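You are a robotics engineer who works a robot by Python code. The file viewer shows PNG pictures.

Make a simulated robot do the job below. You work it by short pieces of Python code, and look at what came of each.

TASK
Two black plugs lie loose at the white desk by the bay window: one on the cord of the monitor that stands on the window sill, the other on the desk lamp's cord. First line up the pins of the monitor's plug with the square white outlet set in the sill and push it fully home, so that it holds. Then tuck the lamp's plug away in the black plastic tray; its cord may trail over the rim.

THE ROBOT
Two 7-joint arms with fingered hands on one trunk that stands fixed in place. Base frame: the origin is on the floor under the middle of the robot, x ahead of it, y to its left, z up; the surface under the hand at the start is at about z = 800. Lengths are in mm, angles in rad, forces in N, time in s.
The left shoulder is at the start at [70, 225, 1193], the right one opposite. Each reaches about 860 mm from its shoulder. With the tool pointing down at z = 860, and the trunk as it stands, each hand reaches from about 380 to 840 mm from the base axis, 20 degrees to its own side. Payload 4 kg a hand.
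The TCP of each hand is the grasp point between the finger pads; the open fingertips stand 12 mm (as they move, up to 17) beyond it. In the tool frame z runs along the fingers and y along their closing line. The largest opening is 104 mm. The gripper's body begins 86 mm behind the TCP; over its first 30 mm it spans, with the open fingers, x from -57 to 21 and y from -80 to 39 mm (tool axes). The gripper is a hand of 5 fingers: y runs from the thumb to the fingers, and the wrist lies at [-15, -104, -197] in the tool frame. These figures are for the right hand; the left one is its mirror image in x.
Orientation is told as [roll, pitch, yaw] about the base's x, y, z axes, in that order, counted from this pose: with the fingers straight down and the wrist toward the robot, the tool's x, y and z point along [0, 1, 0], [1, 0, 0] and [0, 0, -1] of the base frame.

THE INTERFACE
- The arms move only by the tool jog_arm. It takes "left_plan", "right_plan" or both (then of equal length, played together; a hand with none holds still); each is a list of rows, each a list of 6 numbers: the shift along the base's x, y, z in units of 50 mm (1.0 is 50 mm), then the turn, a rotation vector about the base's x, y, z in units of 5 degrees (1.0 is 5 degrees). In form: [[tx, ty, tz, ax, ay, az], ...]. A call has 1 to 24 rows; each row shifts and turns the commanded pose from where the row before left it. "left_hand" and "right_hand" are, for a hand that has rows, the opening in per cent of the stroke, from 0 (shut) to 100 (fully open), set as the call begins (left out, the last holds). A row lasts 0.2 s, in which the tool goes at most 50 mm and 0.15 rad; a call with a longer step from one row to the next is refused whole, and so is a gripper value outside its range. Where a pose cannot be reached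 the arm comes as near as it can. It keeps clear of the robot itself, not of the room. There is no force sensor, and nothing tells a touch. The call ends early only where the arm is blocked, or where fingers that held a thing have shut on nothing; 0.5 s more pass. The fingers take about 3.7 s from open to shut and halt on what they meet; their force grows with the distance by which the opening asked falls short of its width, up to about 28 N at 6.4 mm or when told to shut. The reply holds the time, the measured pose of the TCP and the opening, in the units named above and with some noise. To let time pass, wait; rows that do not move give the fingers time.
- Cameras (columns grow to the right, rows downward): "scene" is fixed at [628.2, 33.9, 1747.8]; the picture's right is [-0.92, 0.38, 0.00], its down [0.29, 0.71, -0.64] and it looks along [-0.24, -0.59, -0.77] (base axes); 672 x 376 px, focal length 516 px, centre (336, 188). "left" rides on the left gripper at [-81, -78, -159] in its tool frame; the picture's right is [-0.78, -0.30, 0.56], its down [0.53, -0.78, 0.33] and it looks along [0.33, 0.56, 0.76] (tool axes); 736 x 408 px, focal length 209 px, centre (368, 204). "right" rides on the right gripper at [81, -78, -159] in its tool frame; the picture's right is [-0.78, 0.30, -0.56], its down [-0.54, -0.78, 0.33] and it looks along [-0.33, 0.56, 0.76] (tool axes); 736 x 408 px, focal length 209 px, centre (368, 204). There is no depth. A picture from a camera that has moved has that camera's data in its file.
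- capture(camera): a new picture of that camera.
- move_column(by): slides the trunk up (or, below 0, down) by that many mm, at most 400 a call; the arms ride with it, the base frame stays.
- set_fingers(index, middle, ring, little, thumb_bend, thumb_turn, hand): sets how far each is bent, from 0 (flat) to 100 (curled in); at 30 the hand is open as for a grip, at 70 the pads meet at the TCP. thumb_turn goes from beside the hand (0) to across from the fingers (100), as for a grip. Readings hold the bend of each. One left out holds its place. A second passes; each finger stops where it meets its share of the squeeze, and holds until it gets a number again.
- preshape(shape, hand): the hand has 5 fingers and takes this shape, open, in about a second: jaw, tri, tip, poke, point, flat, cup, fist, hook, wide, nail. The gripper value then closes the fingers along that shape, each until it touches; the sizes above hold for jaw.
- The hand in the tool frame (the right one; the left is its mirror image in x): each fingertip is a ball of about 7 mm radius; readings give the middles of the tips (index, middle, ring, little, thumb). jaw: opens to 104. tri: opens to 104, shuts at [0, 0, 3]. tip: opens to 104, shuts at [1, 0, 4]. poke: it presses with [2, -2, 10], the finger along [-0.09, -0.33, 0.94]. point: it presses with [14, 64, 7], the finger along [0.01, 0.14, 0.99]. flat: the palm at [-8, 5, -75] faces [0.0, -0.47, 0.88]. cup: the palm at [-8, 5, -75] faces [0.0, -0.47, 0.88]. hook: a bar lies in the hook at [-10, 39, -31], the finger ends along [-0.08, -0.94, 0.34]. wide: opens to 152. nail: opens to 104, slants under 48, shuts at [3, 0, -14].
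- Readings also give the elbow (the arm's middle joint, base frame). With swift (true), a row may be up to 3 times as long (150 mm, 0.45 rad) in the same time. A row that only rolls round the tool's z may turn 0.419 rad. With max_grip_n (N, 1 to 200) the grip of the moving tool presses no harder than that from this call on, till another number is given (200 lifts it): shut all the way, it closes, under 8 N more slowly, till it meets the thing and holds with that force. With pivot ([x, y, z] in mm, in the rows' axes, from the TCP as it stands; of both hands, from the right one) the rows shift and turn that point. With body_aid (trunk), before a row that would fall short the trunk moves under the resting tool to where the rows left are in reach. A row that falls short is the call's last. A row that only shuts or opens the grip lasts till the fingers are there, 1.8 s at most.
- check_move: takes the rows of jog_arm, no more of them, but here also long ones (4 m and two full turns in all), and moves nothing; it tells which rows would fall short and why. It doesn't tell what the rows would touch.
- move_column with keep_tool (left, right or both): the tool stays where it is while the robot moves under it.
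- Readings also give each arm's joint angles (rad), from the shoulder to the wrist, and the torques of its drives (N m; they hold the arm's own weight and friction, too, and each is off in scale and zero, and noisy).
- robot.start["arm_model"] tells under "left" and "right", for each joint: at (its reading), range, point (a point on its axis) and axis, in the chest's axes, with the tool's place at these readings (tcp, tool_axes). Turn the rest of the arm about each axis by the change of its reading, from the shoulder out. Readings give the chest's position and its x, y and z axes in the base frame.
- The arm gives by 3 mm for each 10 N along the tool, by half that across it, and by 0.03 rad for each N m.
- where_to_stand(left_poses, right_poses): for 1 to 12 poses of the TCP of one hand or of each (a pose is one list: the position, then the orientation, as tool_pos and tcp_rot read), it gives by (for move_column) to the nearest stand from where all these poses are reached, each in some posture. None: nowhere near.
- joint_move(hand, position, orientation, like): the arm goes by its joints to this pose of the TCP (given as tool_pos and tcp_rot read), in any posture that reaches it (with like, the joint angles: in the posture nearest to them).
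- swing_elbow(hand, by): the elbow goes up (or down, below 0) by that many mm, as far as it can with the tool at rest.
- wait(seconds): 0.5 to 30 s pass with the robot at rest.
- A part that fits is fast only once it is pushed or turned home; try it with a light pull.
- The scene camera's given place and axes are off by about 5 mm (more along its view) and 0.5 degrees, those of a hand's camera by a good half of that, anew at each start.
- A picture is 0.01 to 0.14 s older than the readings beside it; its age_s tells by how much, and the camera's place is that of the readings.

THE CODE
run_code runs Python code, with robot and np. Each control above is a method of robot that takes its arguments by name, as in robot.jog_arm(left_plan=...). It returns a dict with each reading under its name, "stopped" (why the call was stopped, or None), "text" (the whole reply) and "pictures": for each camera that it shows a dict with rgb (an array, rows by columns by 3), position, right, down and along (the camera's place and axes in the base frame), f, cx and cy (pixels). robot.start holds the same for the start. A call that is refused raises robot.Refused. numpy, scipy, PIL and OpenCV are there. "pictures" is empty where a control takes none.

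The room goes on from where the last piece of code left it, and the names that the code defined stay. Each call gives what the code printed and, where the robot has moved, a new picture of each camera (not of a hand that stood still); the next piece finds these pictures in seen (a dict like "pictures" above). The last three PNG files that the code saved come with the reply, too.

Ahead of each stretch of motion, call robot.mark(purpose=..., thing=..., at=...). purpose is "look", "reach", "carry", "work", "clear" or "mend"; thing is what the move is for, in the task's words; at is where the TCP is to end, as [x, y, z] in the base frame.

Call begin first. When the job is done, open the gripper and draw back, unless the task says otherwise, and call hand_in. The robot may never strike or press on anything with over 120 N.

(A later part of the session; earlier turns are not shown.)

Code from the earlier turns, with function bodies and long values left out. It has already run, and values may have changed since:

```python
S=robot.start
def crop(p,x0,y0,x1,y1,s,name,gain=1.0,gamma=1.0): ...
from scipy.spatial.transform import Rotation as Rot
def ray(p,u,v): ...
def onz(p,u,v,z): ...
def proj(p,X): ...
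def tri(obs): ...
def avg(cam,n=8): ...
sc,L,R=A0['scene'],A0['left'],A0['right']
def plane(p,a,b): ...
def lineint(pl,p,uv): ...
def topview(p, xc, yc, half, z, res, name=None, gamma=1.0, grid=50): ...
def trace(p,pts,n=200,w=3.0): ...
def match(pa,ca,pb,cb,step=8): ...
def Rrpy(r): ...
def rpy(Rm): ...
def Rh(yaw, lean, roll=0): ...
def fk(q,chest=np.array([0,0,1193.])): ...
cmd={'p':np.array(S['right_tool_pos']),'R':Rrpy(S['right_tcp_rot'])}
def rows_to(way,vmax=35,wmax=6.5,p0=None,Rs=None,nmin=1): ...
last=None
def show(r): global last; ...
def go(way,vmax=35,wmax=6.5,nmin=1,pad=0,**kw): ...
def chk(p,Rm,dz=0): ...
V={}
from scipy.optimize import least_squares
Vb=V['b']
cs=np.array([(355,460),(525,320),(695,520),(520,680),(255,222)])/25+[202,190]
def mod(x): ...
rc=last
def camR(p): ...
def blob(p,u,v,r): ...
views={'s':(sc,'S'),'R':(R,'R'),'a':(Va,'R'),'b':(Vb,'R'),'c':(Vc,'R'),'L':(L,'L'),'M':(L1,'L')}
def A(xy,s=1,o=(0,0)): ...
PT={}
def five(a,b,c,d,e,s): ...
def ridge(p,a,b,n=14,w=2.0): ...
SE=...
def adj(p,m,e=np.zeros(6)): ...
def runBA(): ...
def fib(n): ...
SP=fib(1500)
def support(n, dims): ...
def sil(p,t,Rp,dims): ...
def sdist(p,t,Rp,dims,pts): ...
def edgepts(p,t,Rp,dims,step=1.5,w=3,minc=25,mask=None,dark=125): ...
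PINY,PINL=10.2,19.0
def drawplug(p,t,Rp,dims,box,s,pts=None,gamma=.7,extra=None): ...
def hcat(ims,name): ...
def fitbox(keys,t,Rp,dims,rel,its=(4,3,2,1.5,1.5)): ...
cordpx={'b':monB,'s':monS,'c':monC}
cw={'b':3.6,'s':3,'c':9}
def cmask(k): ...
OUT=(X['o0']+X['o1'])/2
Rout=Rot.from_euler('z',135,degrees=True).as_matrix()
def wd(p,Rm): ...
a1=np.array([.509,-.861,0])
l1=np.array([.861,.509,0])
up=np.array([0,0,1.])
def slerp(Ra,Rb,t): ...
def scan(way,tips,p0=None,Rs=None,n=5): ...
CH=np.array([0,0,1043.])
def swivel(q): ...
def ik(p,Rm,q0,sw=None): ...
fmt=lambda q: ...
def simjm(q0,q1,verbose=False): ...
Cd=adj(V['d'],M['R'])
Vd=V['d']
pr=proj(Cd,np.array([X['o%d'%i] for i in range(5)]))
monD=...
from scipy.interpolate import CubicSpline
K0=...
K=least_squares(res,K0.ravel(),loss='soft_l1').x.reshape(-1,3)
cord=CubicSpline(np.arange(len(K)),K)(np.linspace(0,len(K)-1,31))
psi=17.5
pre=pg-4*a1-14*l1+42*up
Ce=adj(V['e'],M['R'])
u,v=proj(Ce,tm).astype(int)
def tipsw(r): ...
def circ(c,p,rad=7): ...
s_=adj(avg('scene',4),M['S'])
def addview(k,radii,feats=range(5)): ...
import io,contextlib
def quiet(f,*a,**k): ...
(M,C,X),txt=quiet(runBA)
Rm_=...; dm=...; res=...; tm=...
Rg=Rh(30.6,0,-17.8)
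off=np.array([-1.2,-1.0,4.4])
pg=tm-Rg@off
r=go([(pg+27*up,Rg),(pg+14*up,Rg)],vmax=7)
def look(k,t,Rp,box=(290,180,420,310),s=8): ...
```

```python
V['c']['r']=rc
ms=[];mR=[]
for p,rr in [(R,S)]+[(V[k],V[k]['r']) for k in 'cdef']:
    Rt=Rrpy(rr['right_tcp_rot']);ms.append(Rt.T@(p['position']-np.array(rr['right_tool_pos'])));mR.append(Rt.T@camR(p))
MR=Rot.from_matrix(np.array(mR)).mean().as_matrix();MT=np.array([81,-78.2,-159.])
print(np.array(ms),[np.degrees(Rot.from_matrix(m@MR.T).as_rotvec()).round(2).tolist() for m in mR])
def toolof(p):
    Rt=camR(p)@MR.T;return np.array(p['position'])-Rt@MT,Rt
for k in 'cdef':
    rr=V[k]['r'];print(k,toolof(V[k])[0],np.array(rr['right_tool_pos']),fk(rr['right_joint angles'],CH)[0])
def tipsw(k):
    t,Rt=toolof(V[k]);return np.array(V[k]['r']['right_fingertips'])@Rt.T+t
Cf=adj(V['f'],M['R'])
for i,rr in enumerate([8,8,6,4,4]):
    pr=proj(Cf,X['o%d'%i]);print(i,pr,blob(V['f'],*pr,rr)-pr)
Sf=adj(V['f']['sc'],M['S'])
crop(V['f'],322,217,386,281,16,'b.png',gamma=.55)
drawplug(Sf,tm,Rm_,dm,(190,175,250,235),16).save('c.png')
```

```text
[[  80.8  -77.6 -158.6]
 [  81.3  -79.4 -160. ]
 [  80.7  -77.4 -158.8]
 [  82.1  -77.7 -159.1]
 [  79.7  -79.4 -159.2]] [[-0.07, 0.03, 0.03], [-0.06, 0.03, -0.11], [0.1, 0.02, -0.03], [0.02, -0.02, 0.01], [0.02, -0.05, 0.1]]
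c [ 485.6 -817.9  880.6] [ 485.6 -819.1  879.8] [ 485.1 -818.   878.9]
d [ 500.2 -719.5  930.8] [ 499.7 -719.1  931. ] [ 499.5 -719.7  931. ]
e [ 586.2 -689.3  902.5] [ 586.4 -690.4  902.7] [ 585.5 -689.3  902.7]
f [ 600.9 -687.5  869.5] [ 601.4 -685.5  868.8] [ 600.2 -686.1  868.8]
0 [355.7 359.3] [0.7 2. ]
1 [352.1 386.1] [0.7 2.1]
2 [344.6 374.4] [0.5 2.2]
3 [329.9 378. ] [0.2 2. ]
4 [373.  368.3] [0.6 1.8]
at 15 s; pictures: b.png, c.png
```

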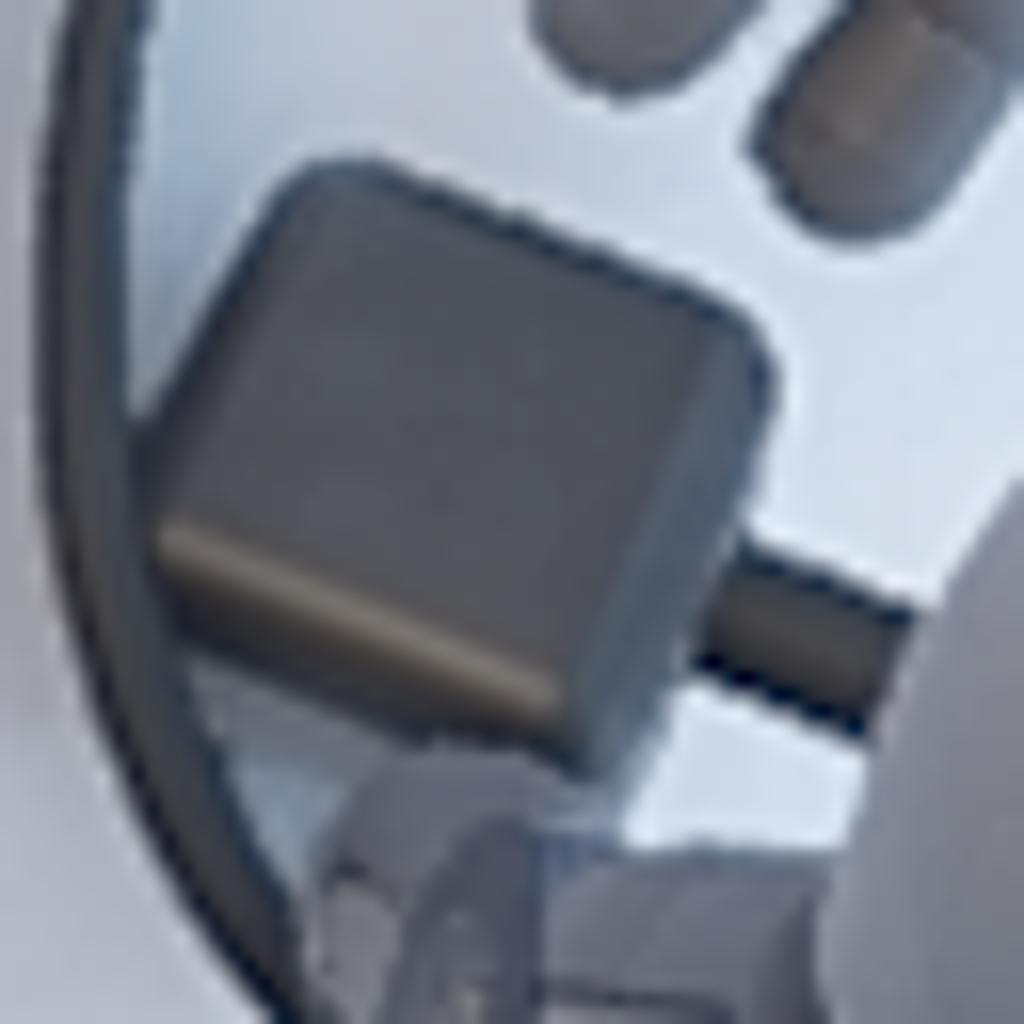

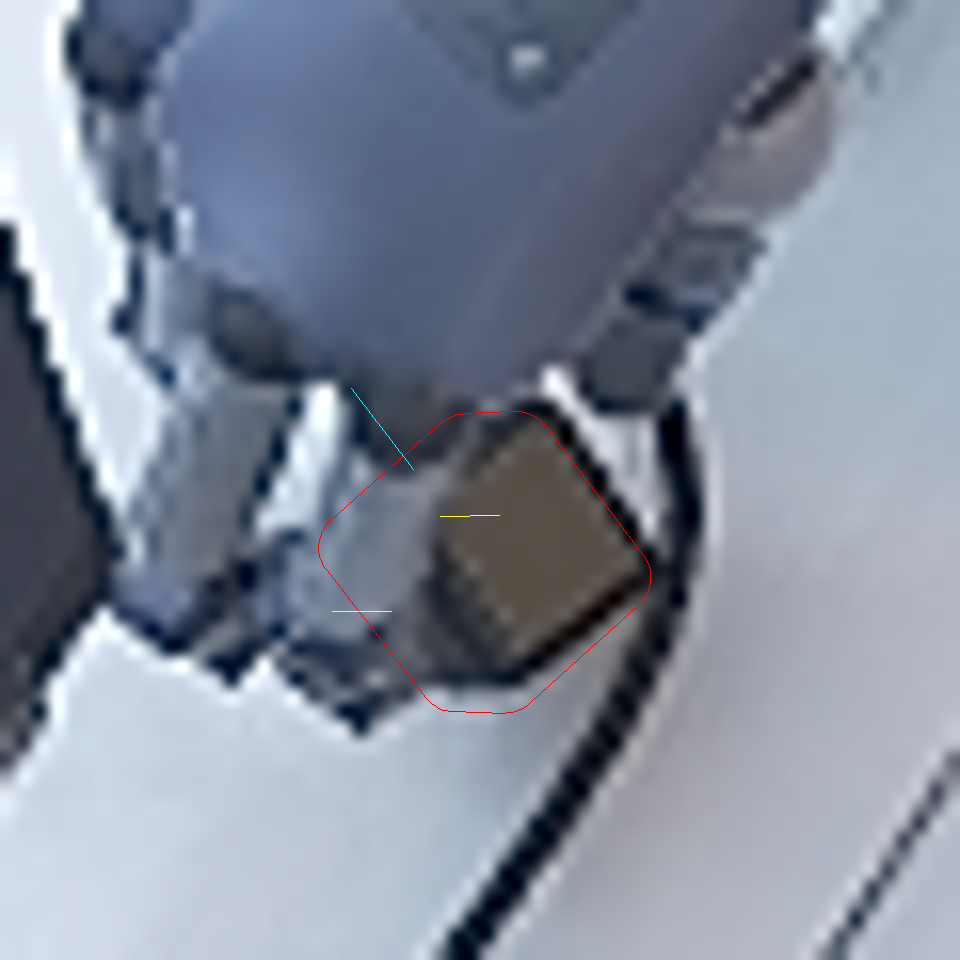

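```python
def besttool(k):
    rr=V[k]['r'];t1,R1=toolof(V[k]);t3,R3,_=fk(rr['right_joint angles'],CH+[0.5,0,.3])
    t=(t1+np.array(rr['right_tool_pos'])+1.5*t3)/3.5
    return t,Rot.from_matrix(np.array([R1,Rrpy(rr['right_tcp_rot']),R3])).mean().as_matrix()
def bestview(k):
    t,Rt=besttool(k);q=dict(V[k]);q['position']=t+Rt@MT;q['right'],q['down'],q['along']=(Rt@MR).T;return q
def tipsw(k):
    t,Rt=besttool(k);return np.array(V[k]['r']['right_fingertips'])@Rt.T+t
quiet(addview,'f',[8,8,6,4,4])
for k in 'cdef': views[k]=(bestview(k),'R')
(M,C,X),txt=quiet(runBA);print('\n'.join(txt.split('\n')[:7]))
Sf=adj(V['f']['sc'],M['S'])
pf=np.array([(165,385),(205,310),(250,230),(285,178),(345,153),(420,175),(500,205),(600,243),(700,282),(755,320),(780,385),(765,470),(660,735),(630,815),(215,725),(280,752),(335,775)])/16+[322,217]
csf=np.array([(437,530),(533,427),(633,570),(530,662)])/16+[190,175]
def res(x):
    Rn=Rot.from_rotvec(np.radians(x[3:6])).as_matrix()@Rm_;t=tm+x[:3]
    a,b=11.7,10.7;F=np.array([[a,b,dm[2]],[a,-b,dm[2]],[-a,-b,dm[2]],[-a,b,dm[2]]])
    bias=cs[:4]-proj(C['s'],F@Rm_.T+tm)
    low=(support(SP,dm)@Rn.T+t)[:,2].min()-(support(SP,dm)@Rm_.T+tm)[:,2].min()
    pins=np.array([[0,y,-dm[2]-PINL] for y in(-PINY,PINY)]);lp=(pins@Rn.T+t)[:,2].min()-(pins@Rm_.T+tm)[:,2].min()
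    return np.r_[sdist(C['f'],t,Rn,dm,pf)/.4,(proj(Sf,F@Rn.T+t)+bias-csf).ravel()/.5,low/1.5,lp/1.]
f=least_squares(res,np.zeros(6),loss='soft_l1');x=f.x
t2=tm+x[:3];R2=Rot.from_rotvec(np.radians(x[3:6])).as_matrix()@Rm_
print(x,np.sqrt(np.diag(np.linalg.inv(f.jac.T@f.jac))),f.fun,t2,Rot.from_matrix(R2).as_euler('ZYX',degrees=True),'Y axis',R2[:,1].round(3).tolist())
print('tips in plug frame',(tipsw('f')[[0,1,4]]-t2)@R2)
hcat([drawplug(C['f'],t2,R2,dm,(322,217,386,281),11,pf),drawplug(Sf,t2,R2,dm,(190,175,250,235),11)],'a.png')
```

```text
{'S': [-4.31, -0.28, 5.32, -0.22, 0.13, 0.11], 'R': [3.18, -0.94, 4.99, -0.11, -0.04, 0.18], 'L': [-0.65, 0.36, 0.16, 0.13, -0.0, -0.12]} sd [4.52, 3.86, 3.76, 0.19, 0.24, 0.23, 1.96, 1.06, 2.22, 0.13, 0.12, 0.17, 2.14, 1.92, 2.74, 0.23, 0.21, 0.21, 1.38, 3.15, 0.17] seam [-601.   827.2   44.9] cost 18.29954230563397
o0 [ 565.9 -791.4  838.9] [0.9 1.1 3.1] {'c': [0.0, 0.0], 's': [-0.0, 0.1], 'd': [0.0, -0.0], 'e': [0.2, 0.0], 'f': [-0.1, -0.0]}
o1 [ 551.3 -805.3  839.4] [0.9 1.2 3.1] {'c': [0.0, -0.0], 's': [0.2, -0.0], 'd': [-0.0, 0.0], 'e': [0.1, -0.0], 'f': [-0.1, -0.0]}
o2 [ 550.1 -790.   838.6] [0.8 1.1 3.1] {'c': [-0.0, -0.0], 's': [0.1, 0.0], 'd': [0.0, 0.1], 'e': [-0.0, 0.1], 'f': [0.1, -0.1]}
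o3 [ 537.4 -777.4  838.7] [0.8 0.9 3.1] {'c': [0.0, -0.0], 's': [-0.2, -0.1], 'b': [-0.0, 0.2], 'd': [-0.2, 0.0], 'e': [-0.1, -0.0], 'f': [0.2, 0.1]}
o4 [ 578.8 -818.6  839.5] [1.  1.3 3.2] {'c': [0.0, 0.0], 's': [0.0, 0.1], 'd': [-0.0, -0.0], 'e': [0.0, -0.1], 'f': [-0.0, 0.0]}
rel [ 612.1 -703.9  874.6] [1.  0.8 3. ] {'c': [-0.2, 0.2], 'b': [0.2, -0.4], 's': [0.1, 0.6], 'd': [-0.1, 0.2], 'e': [0.1, 0.2]}
[-0.5 -2.3  0.4  1.8 -5.  -1.4] [0.5 0.3 0.5 1.3 1.4 1.6] [ 0.2  0.2 -0.2 -0.5 -0.1  0.2  0.2  0.1 -0.1 -0.4  1.2 -0.2 -0.3  0.3  0.   0.   0.1 -1.4 -2.8  0.7  0.3  0.3 -0.4 -1.4 -0.5 -0.2  0.1] [ 602.1 -690.6  851.1] [-67.1 -51.    7.4] Y axis [0.874, 0.478, 0.081]
tips in plug frame [[  0.8  27.3  14.3]
 [ 15.7  28.4   6.6]
 [ 11.7 -24.8  12.6]]
at 15 s; pictures: a.png
```

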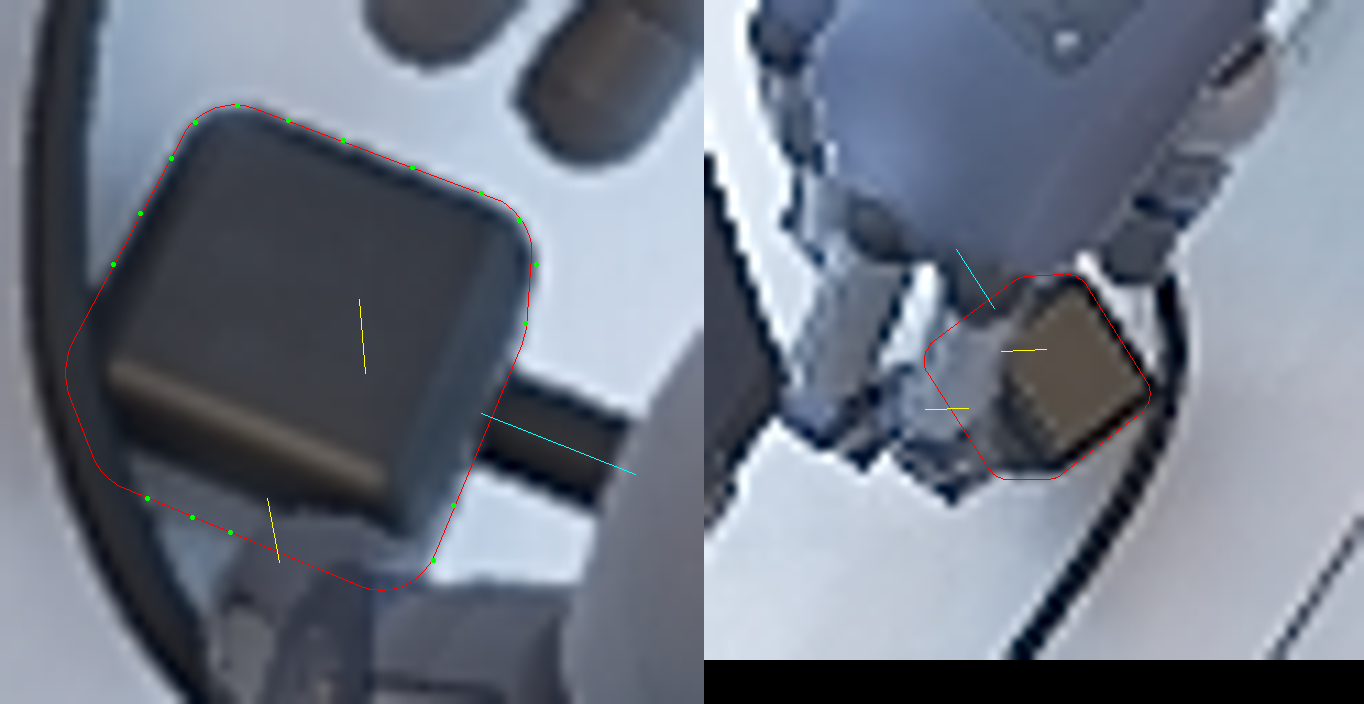

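```python
Rg2=Rot.from_rotvec(np.radians(4)*a1).as_matrix()@Rg
print(Rg2[:,1].round(3).tolist())
pg2=cmd['p']-11*up+2.3*a1-1.5*l1;print(pg2,wd(pg2,Rg2))
r=go([(pg2,Rg2)],vmax=4)
def look(k,t,Rp,box=(290,180,420,310),s=8):
    V[k]=avg('right',8);V[k]['r']=last;V[k]['sc']=avg('scene',3);c=adj(bestview(k),M['R']);C[k]=c
    crop(c,326,207,396,287,13,'a.png',gamma=.55)
    drawplug(adj(V[k]['sc'],M['S']),t,Rp,dm,(190,175,250,235),16).save('c.png')
look('g',t2,R2)
```

```text
[0.859, 0.508, 0.07]
[ 602.1 -688.4  857.6] 632.4976450892866
t 16.5 stopped None pos [600.8, -688.7, 858.1] rot [-0.311, -0.071, 0.531] gap 38.1
 err [-1.3 -0.3  0.5] [0.02, -0.07, -0.18] chest [-0.6, -0.6, 1043.9] elbow [254.3, -490.5, 993.7]
 bend [55.0, 56.0, 95.0, 96.0, 56.0, 100.0] tips [[7.8, 27.1, 4.0], [-9.4, 25.6, 2.4], [-25.3, -6.6, -54.2], [-35.4, -8.1, -61.0], [0.0, -27.2, 3.1]]
 q [1.21, 0.965, -0.26, 0.49, 1.169, -1.302, -1.381] tau [10.88, 5.87, 3.5, 6.06, 0.69, 0.67, 0.16]
at 17 s; pictures: scene, right, a.png, c.png
```

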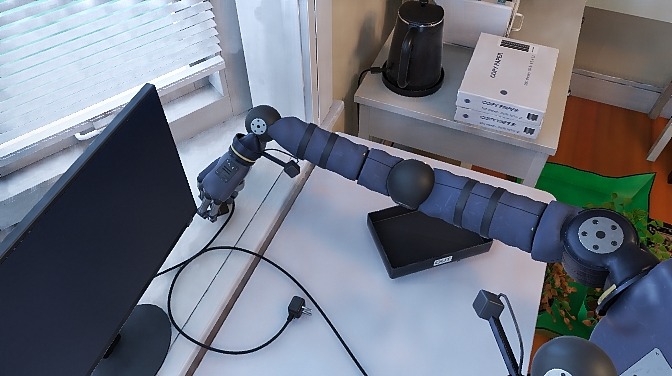

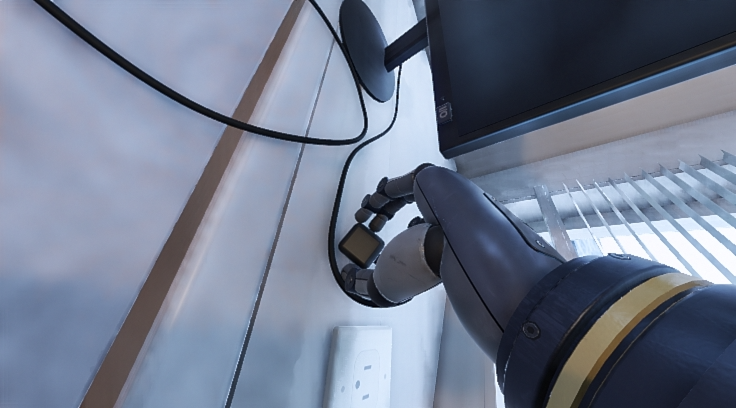

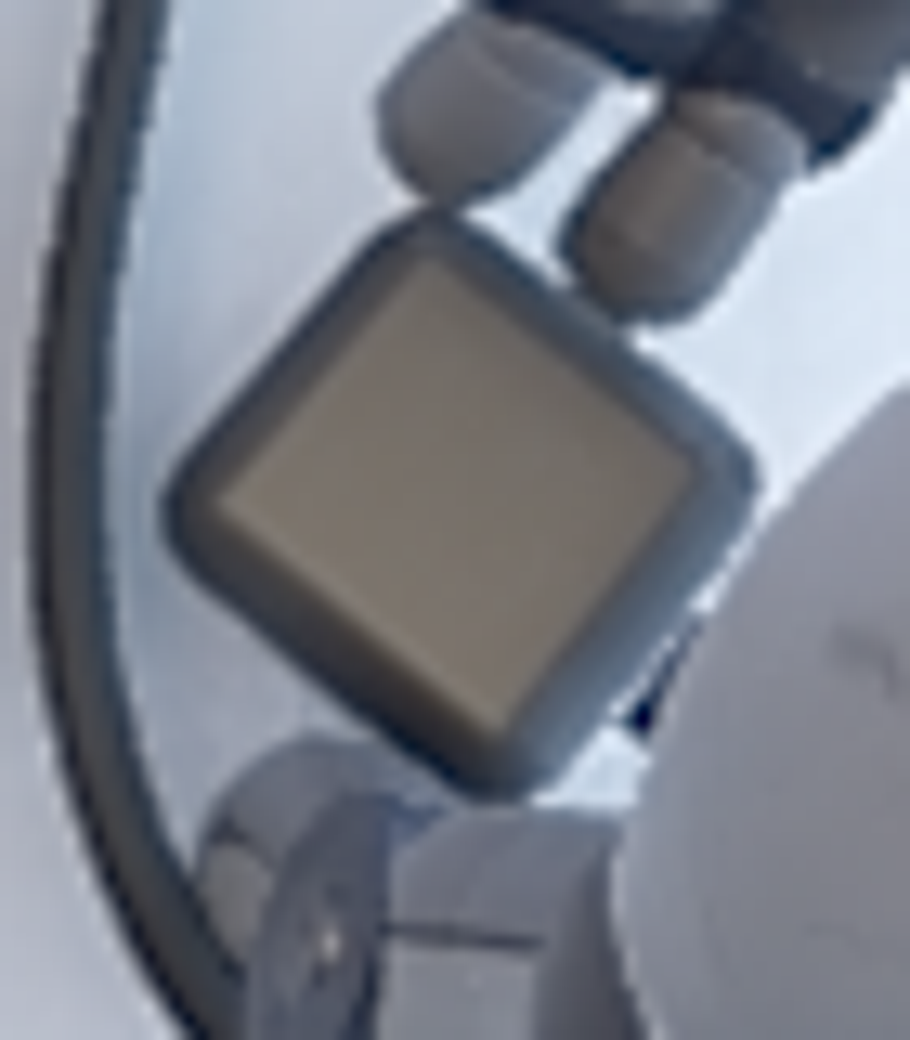

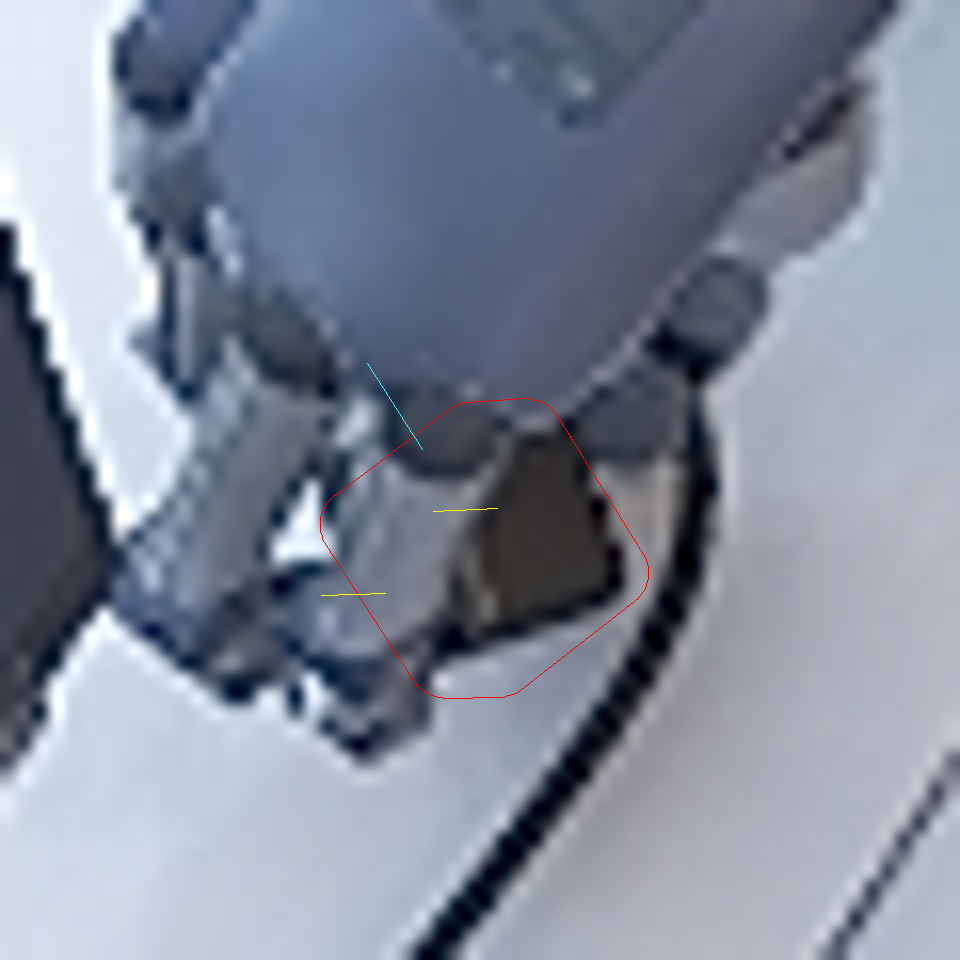

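```python
FA,FB=11.7,10.7
def faceF(): return np.array([[FA,FB,dm[2]],[FA,-FB,dm[2]],[-FA,-FB,dm[2]],[-FA,FB,dm[2]]])
Sg=adj(V['g']['sc'],M['S'])
cg=np.array([(695,462),(502,745),(212,502),(428,255)])/13+[326,207]
pgx=np.array([(160,515),(180,465),(250,385),(320,305),(385,232),(480,225),(540,272),(660,362),(730,420),(760,480),(735,555),(660,660),(600,735),(545,785),(370,725),(290,660),(210,595),(175,560)])/13+[326,207]
psg=np.array([(450,657),(520,637),(590,612),(622,580),(610,520),(592,470)])/16+[190,175]
low0=(support(SP,dm)@Rm_.T+tm)[:,2].min();PINS=np.array([[0,y,-dm[2]-PINL] for y in(-PINY,PINY)]);lp0=(PINS@Rm_.T+tm)[:,2].min()
def res(x):
    Rn=Rot.from_rotvec(np.radians(x[3:6])).as_matrix()@R2;t=t2+x[:3]
    return np.r_[sdist(C['g'],t,Rn,dm,pgx)/.4,(proj(C['g'],faceF()@Rn.T+t)-cg).ravel()/.5,sdist(Sg,t,Rn,dm,psg)/.5]
f=least_squares(res,np.r_[0,-3,0,0,-15,-10],loss='soft_l1');x=f.x
t3=t2+x[:3];R3=Rot.from_rotvec(np.radians(x[3:6])).as_matrix()@R2
print(x,np.sqrt(np.diag(np.linalg.inv(f.jac.T@f.jac))),f.fun,t3,Rot.from_matrix(R3).as_euler('ZYX',degrees=True),'axes',R3.T.round(3).tolist())
print('tips in plug frame',(tipsw('g')[[0,1,4]]-t3)@R3)
print('low',(support(SP,dm)@R3.T+t3)[:,2].min()-low0,PINS@R3.T+t3,lp0)
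tt,Rt=besttool('g');print('in tool',Rt.T@(t3-tt),(Rt.T@R3).T.round(2).tolist())
hcat([drawplug(C['g'],t3,R3,dm,(326,207,396,287),10,pgx,extra=[np.r_[faceF(),faceF()[:1]]@R3.T+t3]+[circ(x,C['g']) for x in tipsw('g')[[0,1,4]]]),drawplug(Sg,t3,R3,dm,(190,175,250,235),11,psg)],'a.png')
crop(V['g'],315,190,445,320,8,'b.png',gamma=.55)
```

```text
[  1.1  -0.6   4.3  16.8 -19.    0.4] [0.5 0.3 0.5 1.  0.9 0.9] [ 0.6  0.2 -0.2 -0.7 -1.3  0.3  0.2  0.7  0.2 -0.4 -0.1  0.5  0.1 -2.6 -0.3  0.   0.4  0.4  0.9  1.2 -0.6 -1.7  1.2  0.3 -0.3 -0.1 -0.7 -0.3 -0.5 -0.6  0.1
 -0.1] [ 603.2 -691.2  855.5] [-88.9 -38.1  38.5] axes [[0.015, -0.787, 0.617], [0.775, 0.399, 0.49], [-0.632, 0.471, 0.615]]
tips in plug frame [[-18.3  22.8  -2. ]
 [ -2.5  25.1  -8.8]
 [  7.2 -24.5   9.2]]
low 1.7069745926598898 [[ 615.3 -710.2  831. ]
 [ 631.1 -702.   841. ]] 830.4261554978497
in tool [-2.7 -0.2  4. ] [[-0.85, -0.34, -0.4], [-0.18, 0.9, -0.39], [0.5, -0.26, -0.83]]
at 17 s; pictures: a.png, b.png
```

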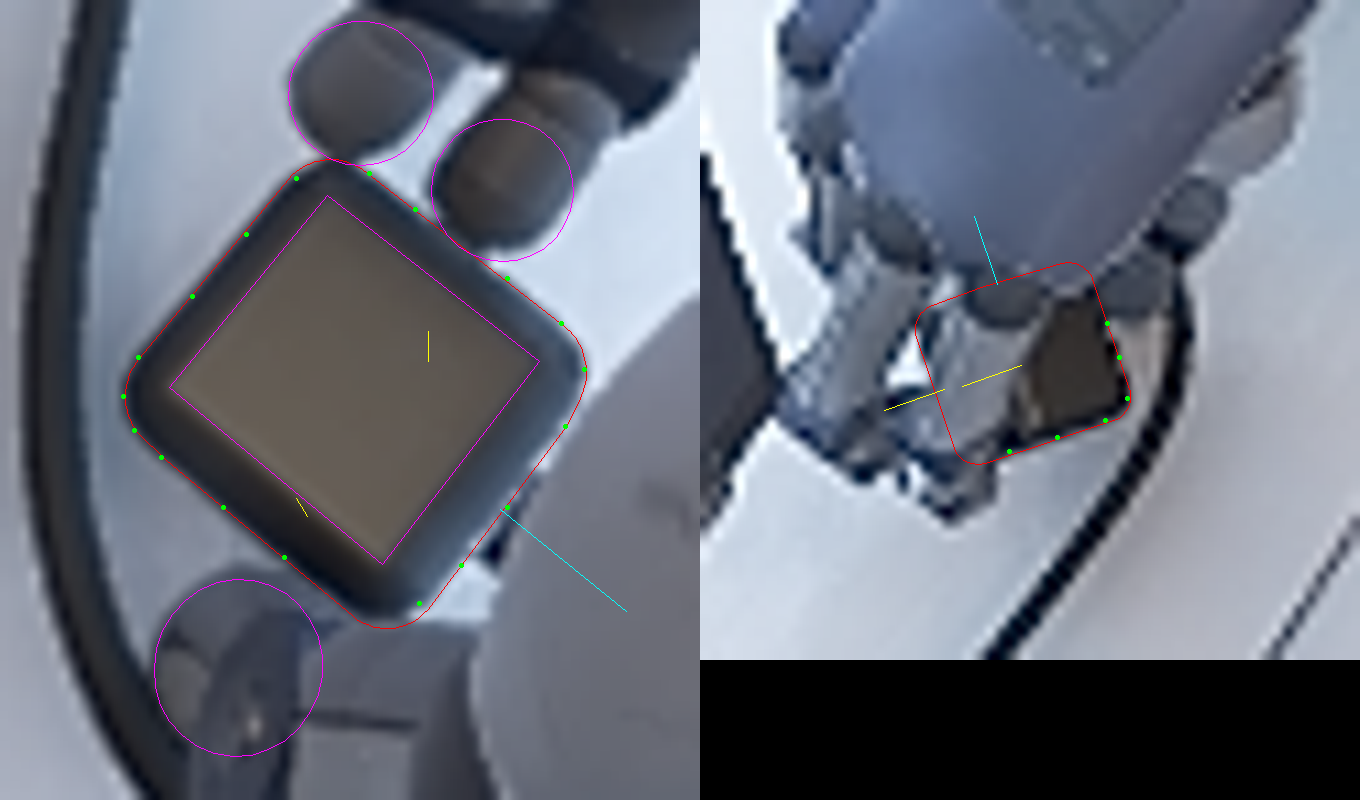

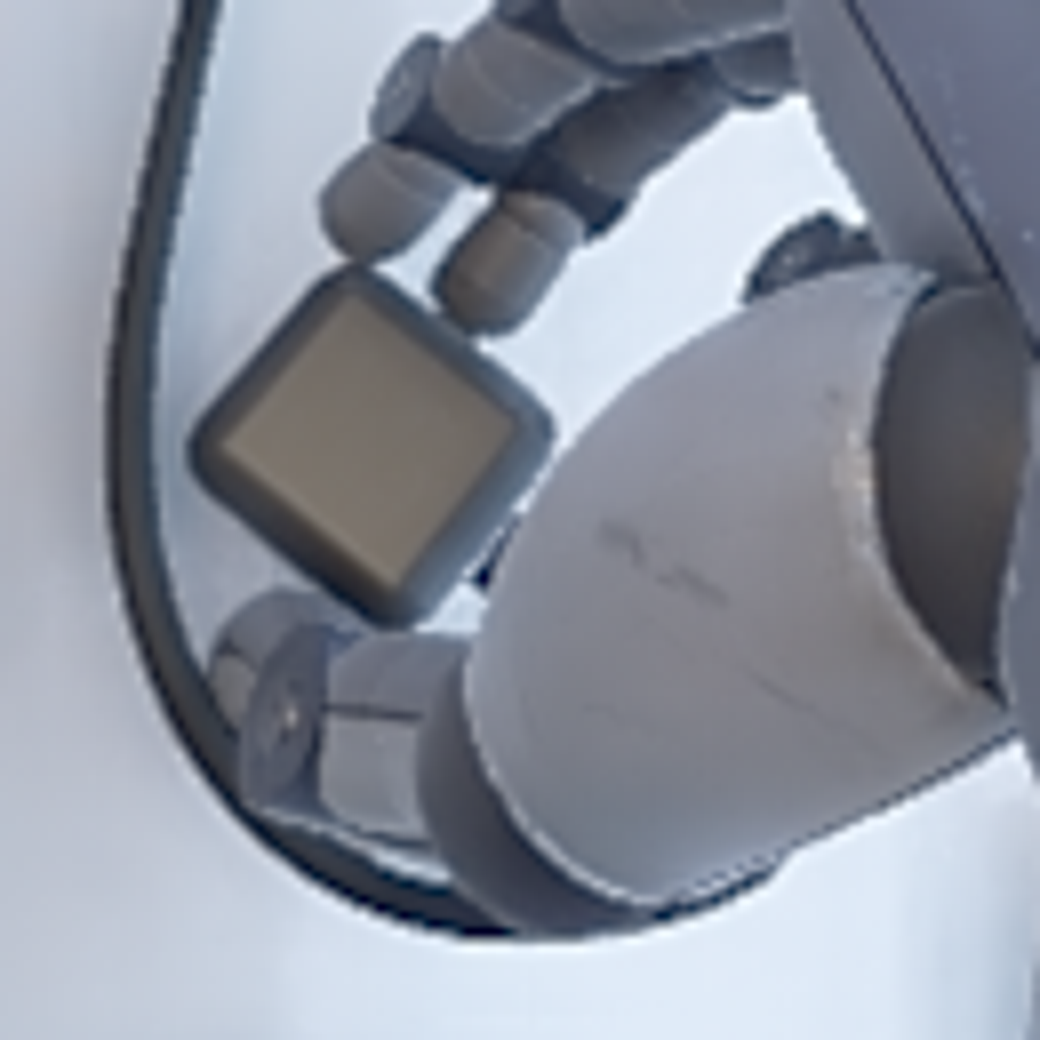

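```python
tt,Rt=besttool('g')
ax=np.cross(Rt[:,1],R3[:,1]);ax/=np.linalg.norm(ax)
dR=Rot.from_rotvec(np.radians(15)*ax).as_matrix()
th=np.array([0,-27.2,3.1]);piv=cmd['p']+cmd['R']@th
Rg3=dR@cmd['R'];pg3=piv-Rg3@th-2.0*R3[:,2]+1.0*up
print(pg3,wd(pg3,Rg3),np.degrees(rpy(Rg3)),((np.array(last['right_fingertips'])@Rg3.T+pg3+tt-cmd['p'])[[0,1,4]]-t3)@R3)
r=go([(pg3,Rg3)],wmax=4)
look('h',t3,R3)
```

```text
[ 601.9 -691.   864.1] 625.8710581299234 [-17.5 -18.9  28.9] [[ -7.3  28.7   4.7]
 [  8.7  28.8  -1.9]
 [  7.9 -24.    7.7]]
t 17.9 stopped None pos [600.8, -691.9, 864.7] rot [-0.3, -0.331, 0.497] gap 39.5
 err [-1.1 -0.9  0.6] [0.29, 0.09, -0.28] chest [-0.8, -0.5, 1043.9] elbow [230.5, -502.1, 964.8]
 bend [55.0, 56.0, 95.0, 96.0, 54.0, 100.0] tips [[7.8, 27.1, 4.0], [-9.4, 25.6, 2.4], [-25.3, -6.6, -54.2], [-35.4, -8.1, -61.0], [0.0, -27.2, 3.1]]
 q [1.005, 1.007, -0.038, 0.572, 1.389, -1.232, -1.41] tau [9.88, 8.64, 3.43, 5.96, 0.94, 0.52, 0.13]
at 18 s; pictures: scene, right, a.png, c.png
```

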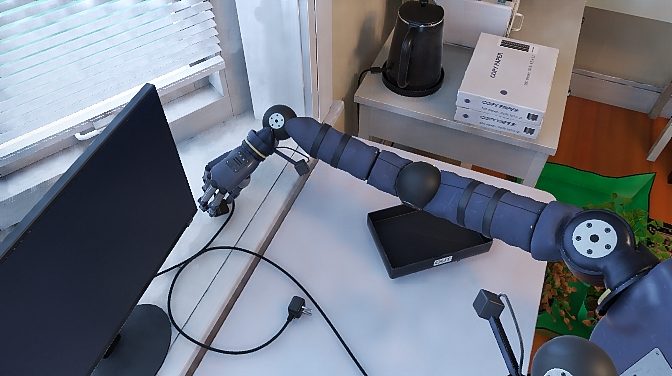

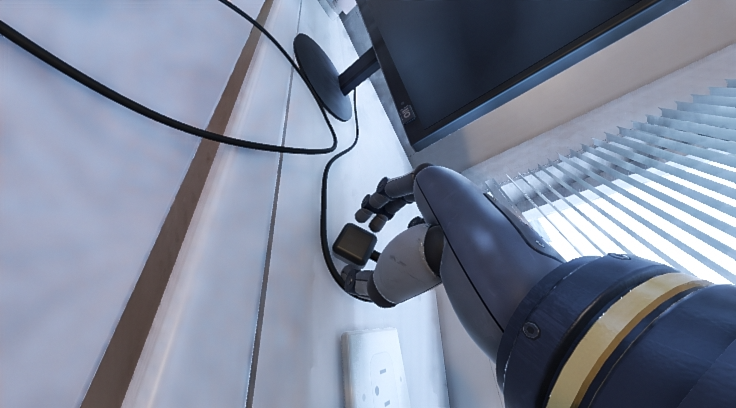

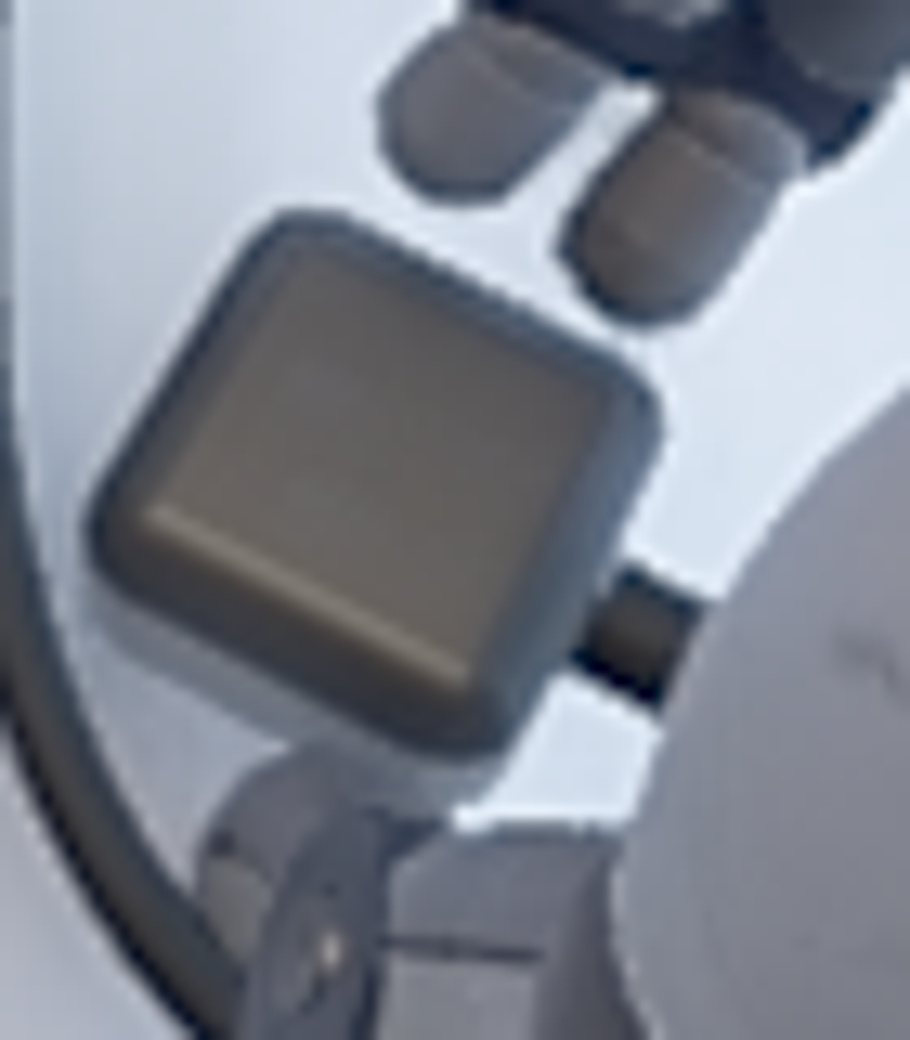

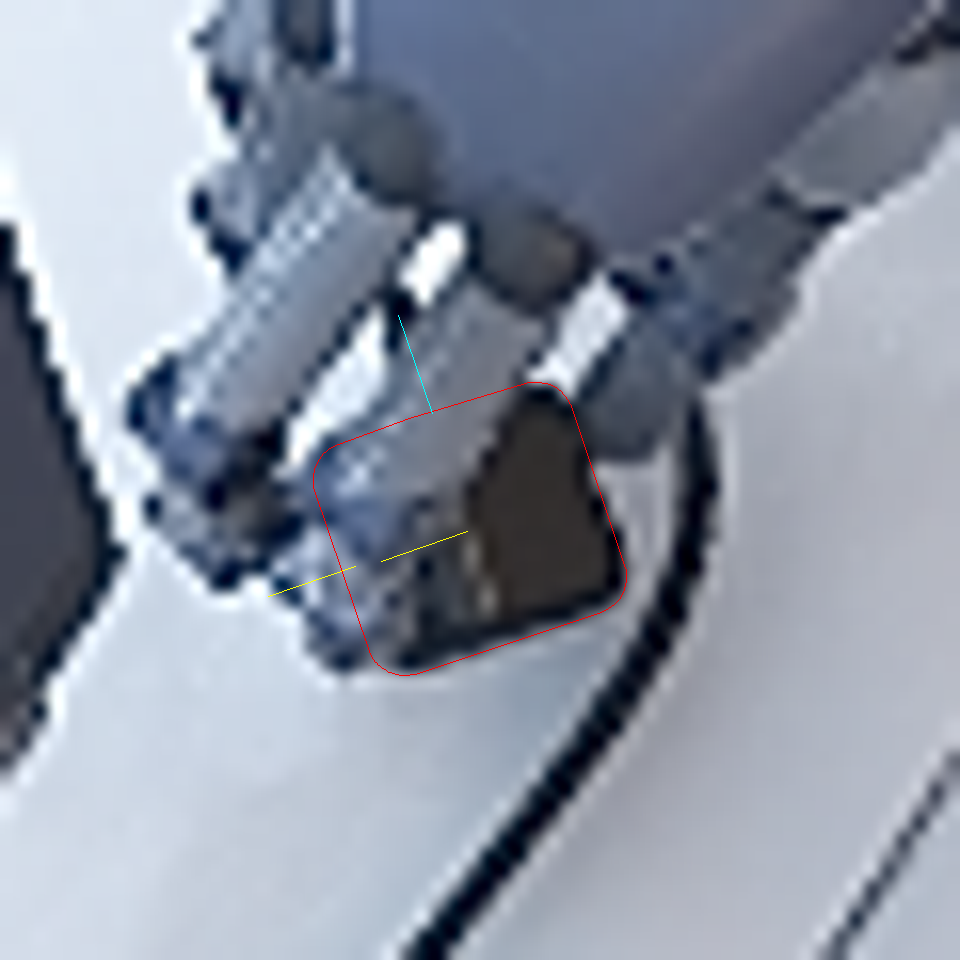

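```python
Sh=adj(V['h']['sc'],M['S'])
ph=np.array([(85,525),(105,455),(160,365),(225,265),(270,215),(320,207),(400,238),(480,280),(550,315),(630,365),(662,420),(645,490),(622,548),(555,680),(520,745),(490,790),(260,728),(190,693),(125,658)])/13+[326,207]
ch=np.array([(605,400),(465,680),(152,510),(305,245)])/13+[326,207]
psh=np.array([(430,667),(520,640),(590,617),(625,585),(620,530),(598,470),(570,400)])/16+[190,175]
def res(x):
    Rn=Rot.from_rotvec(np.radians(x[3:6])).as_matrix()@R3;t=t3+x[:3]
    return np.r_[sdist(C['h'],t,Rn,dm,ph)/.4,(proj(C['h'],faceF()@Rn.T+t)-ch).ravel()/.8,sdist(Sh,t,Rn,dm,psh)/.5]
f=least_squares(res,np.zeros(6),loss='soft_l1');x=f.x
t4=t3+x[:3];R4=Rot.from_rotvec(np.radians(x[3:6])).as_matrix()@R3
print(x,f.fun,t4)
print('tips in plug frame',(tipsw('h')[[0,1,4]]-t4)@R4)
tt,Rt=besttool('h');print('in tool',Rt.T@(t4-tt),(Rt.T@R4).T.round(2).tolist())
Ri=Rout@R4.T@Rt;pi_=OUT+[0,0,12.5]-Ri@(Rt.T@(t4-tt));print(pi_,wd(pi_,Ri))
drawplug(C['h'],t4,R4,dm,(326,207,396,287),12,ph,extra=[np.r_[faceF(),faceF()[:1]]@R4.T+t4]+[circ(x,C['h']) for x in tipsw('h')[[0,1,4]]]).save('a.png')
```

```text
[-0.8  0.2  0.4  0.1  1.8 -2.6] [-0.9  0.9  1.1  0.7  0.  -0.1  1.   0.7  0.8 -0.8 -0.3  0.3  0.6  0.5  0.2 -0.6  0.1  0.5  0.6  0.2 -0.7 -0.3 -0.9 -0.7 -0.7 -0.  -0.6 -0.   0.1 -0.  -0.7
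  0.1 -0.2 -0.7] [ 602.4 -691.   855.8]
tips in plug frame [[ -7.3  28.2   4.7]
 [  8.6  28.8  -2.2]
 [  8.4 -24.4   4.9]]
in tool [ 2.3 -1.5  8.2] [[-0.87, -0.16, -0.47], [-0.11, 0.99, -0.13], [0.48, -0.06, -0.87]]
[ 552.4 -796.   858.1] 623.3884681728339
at 18 s; pictures: a.png
```

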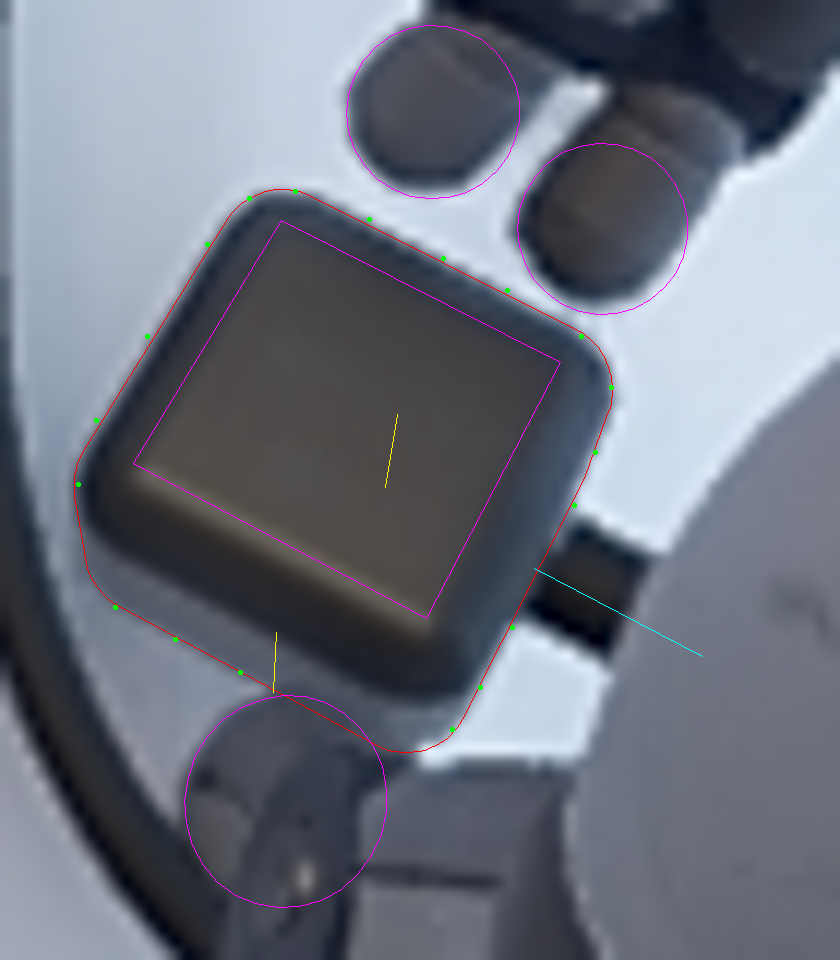

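```python
r=robot.jog_arm(right_plan=[[0.]*6]*2,right_hand=0);show(r)
look('i',t4,R4)
```

```text
t 19.5 stopped None pos [601.2, -691.7, 864.4] rot [-0.3, -0.33, 0.497] gap 23.8
 err [-0.7 -0.7  0.3] [0.26, 0.14, -0.28] chest [-0.7, -0.5, 1043.9] elbow [232.7, -503.6, 963.7]
 bend [60.0, 61.0, 100.0, 100.0, 59.0, 100.0] tips [[10.3, 20.0, 4.4], [-9.1, 19.8, 4.0], [-24.2, -7.3, -62.2], [-36.5, -6.2, -68.1], [-0.2, -21.5, 2.7]]
 q [1.007, 1.005, -0.04, 0.571, 1.389, -1.232, -1.41] tau [10.28, 9.02, 3.53, 6.3, 0.93, 0.49, 0.11]
at 20 s; pictures: scene, right, a.png, c.png
```

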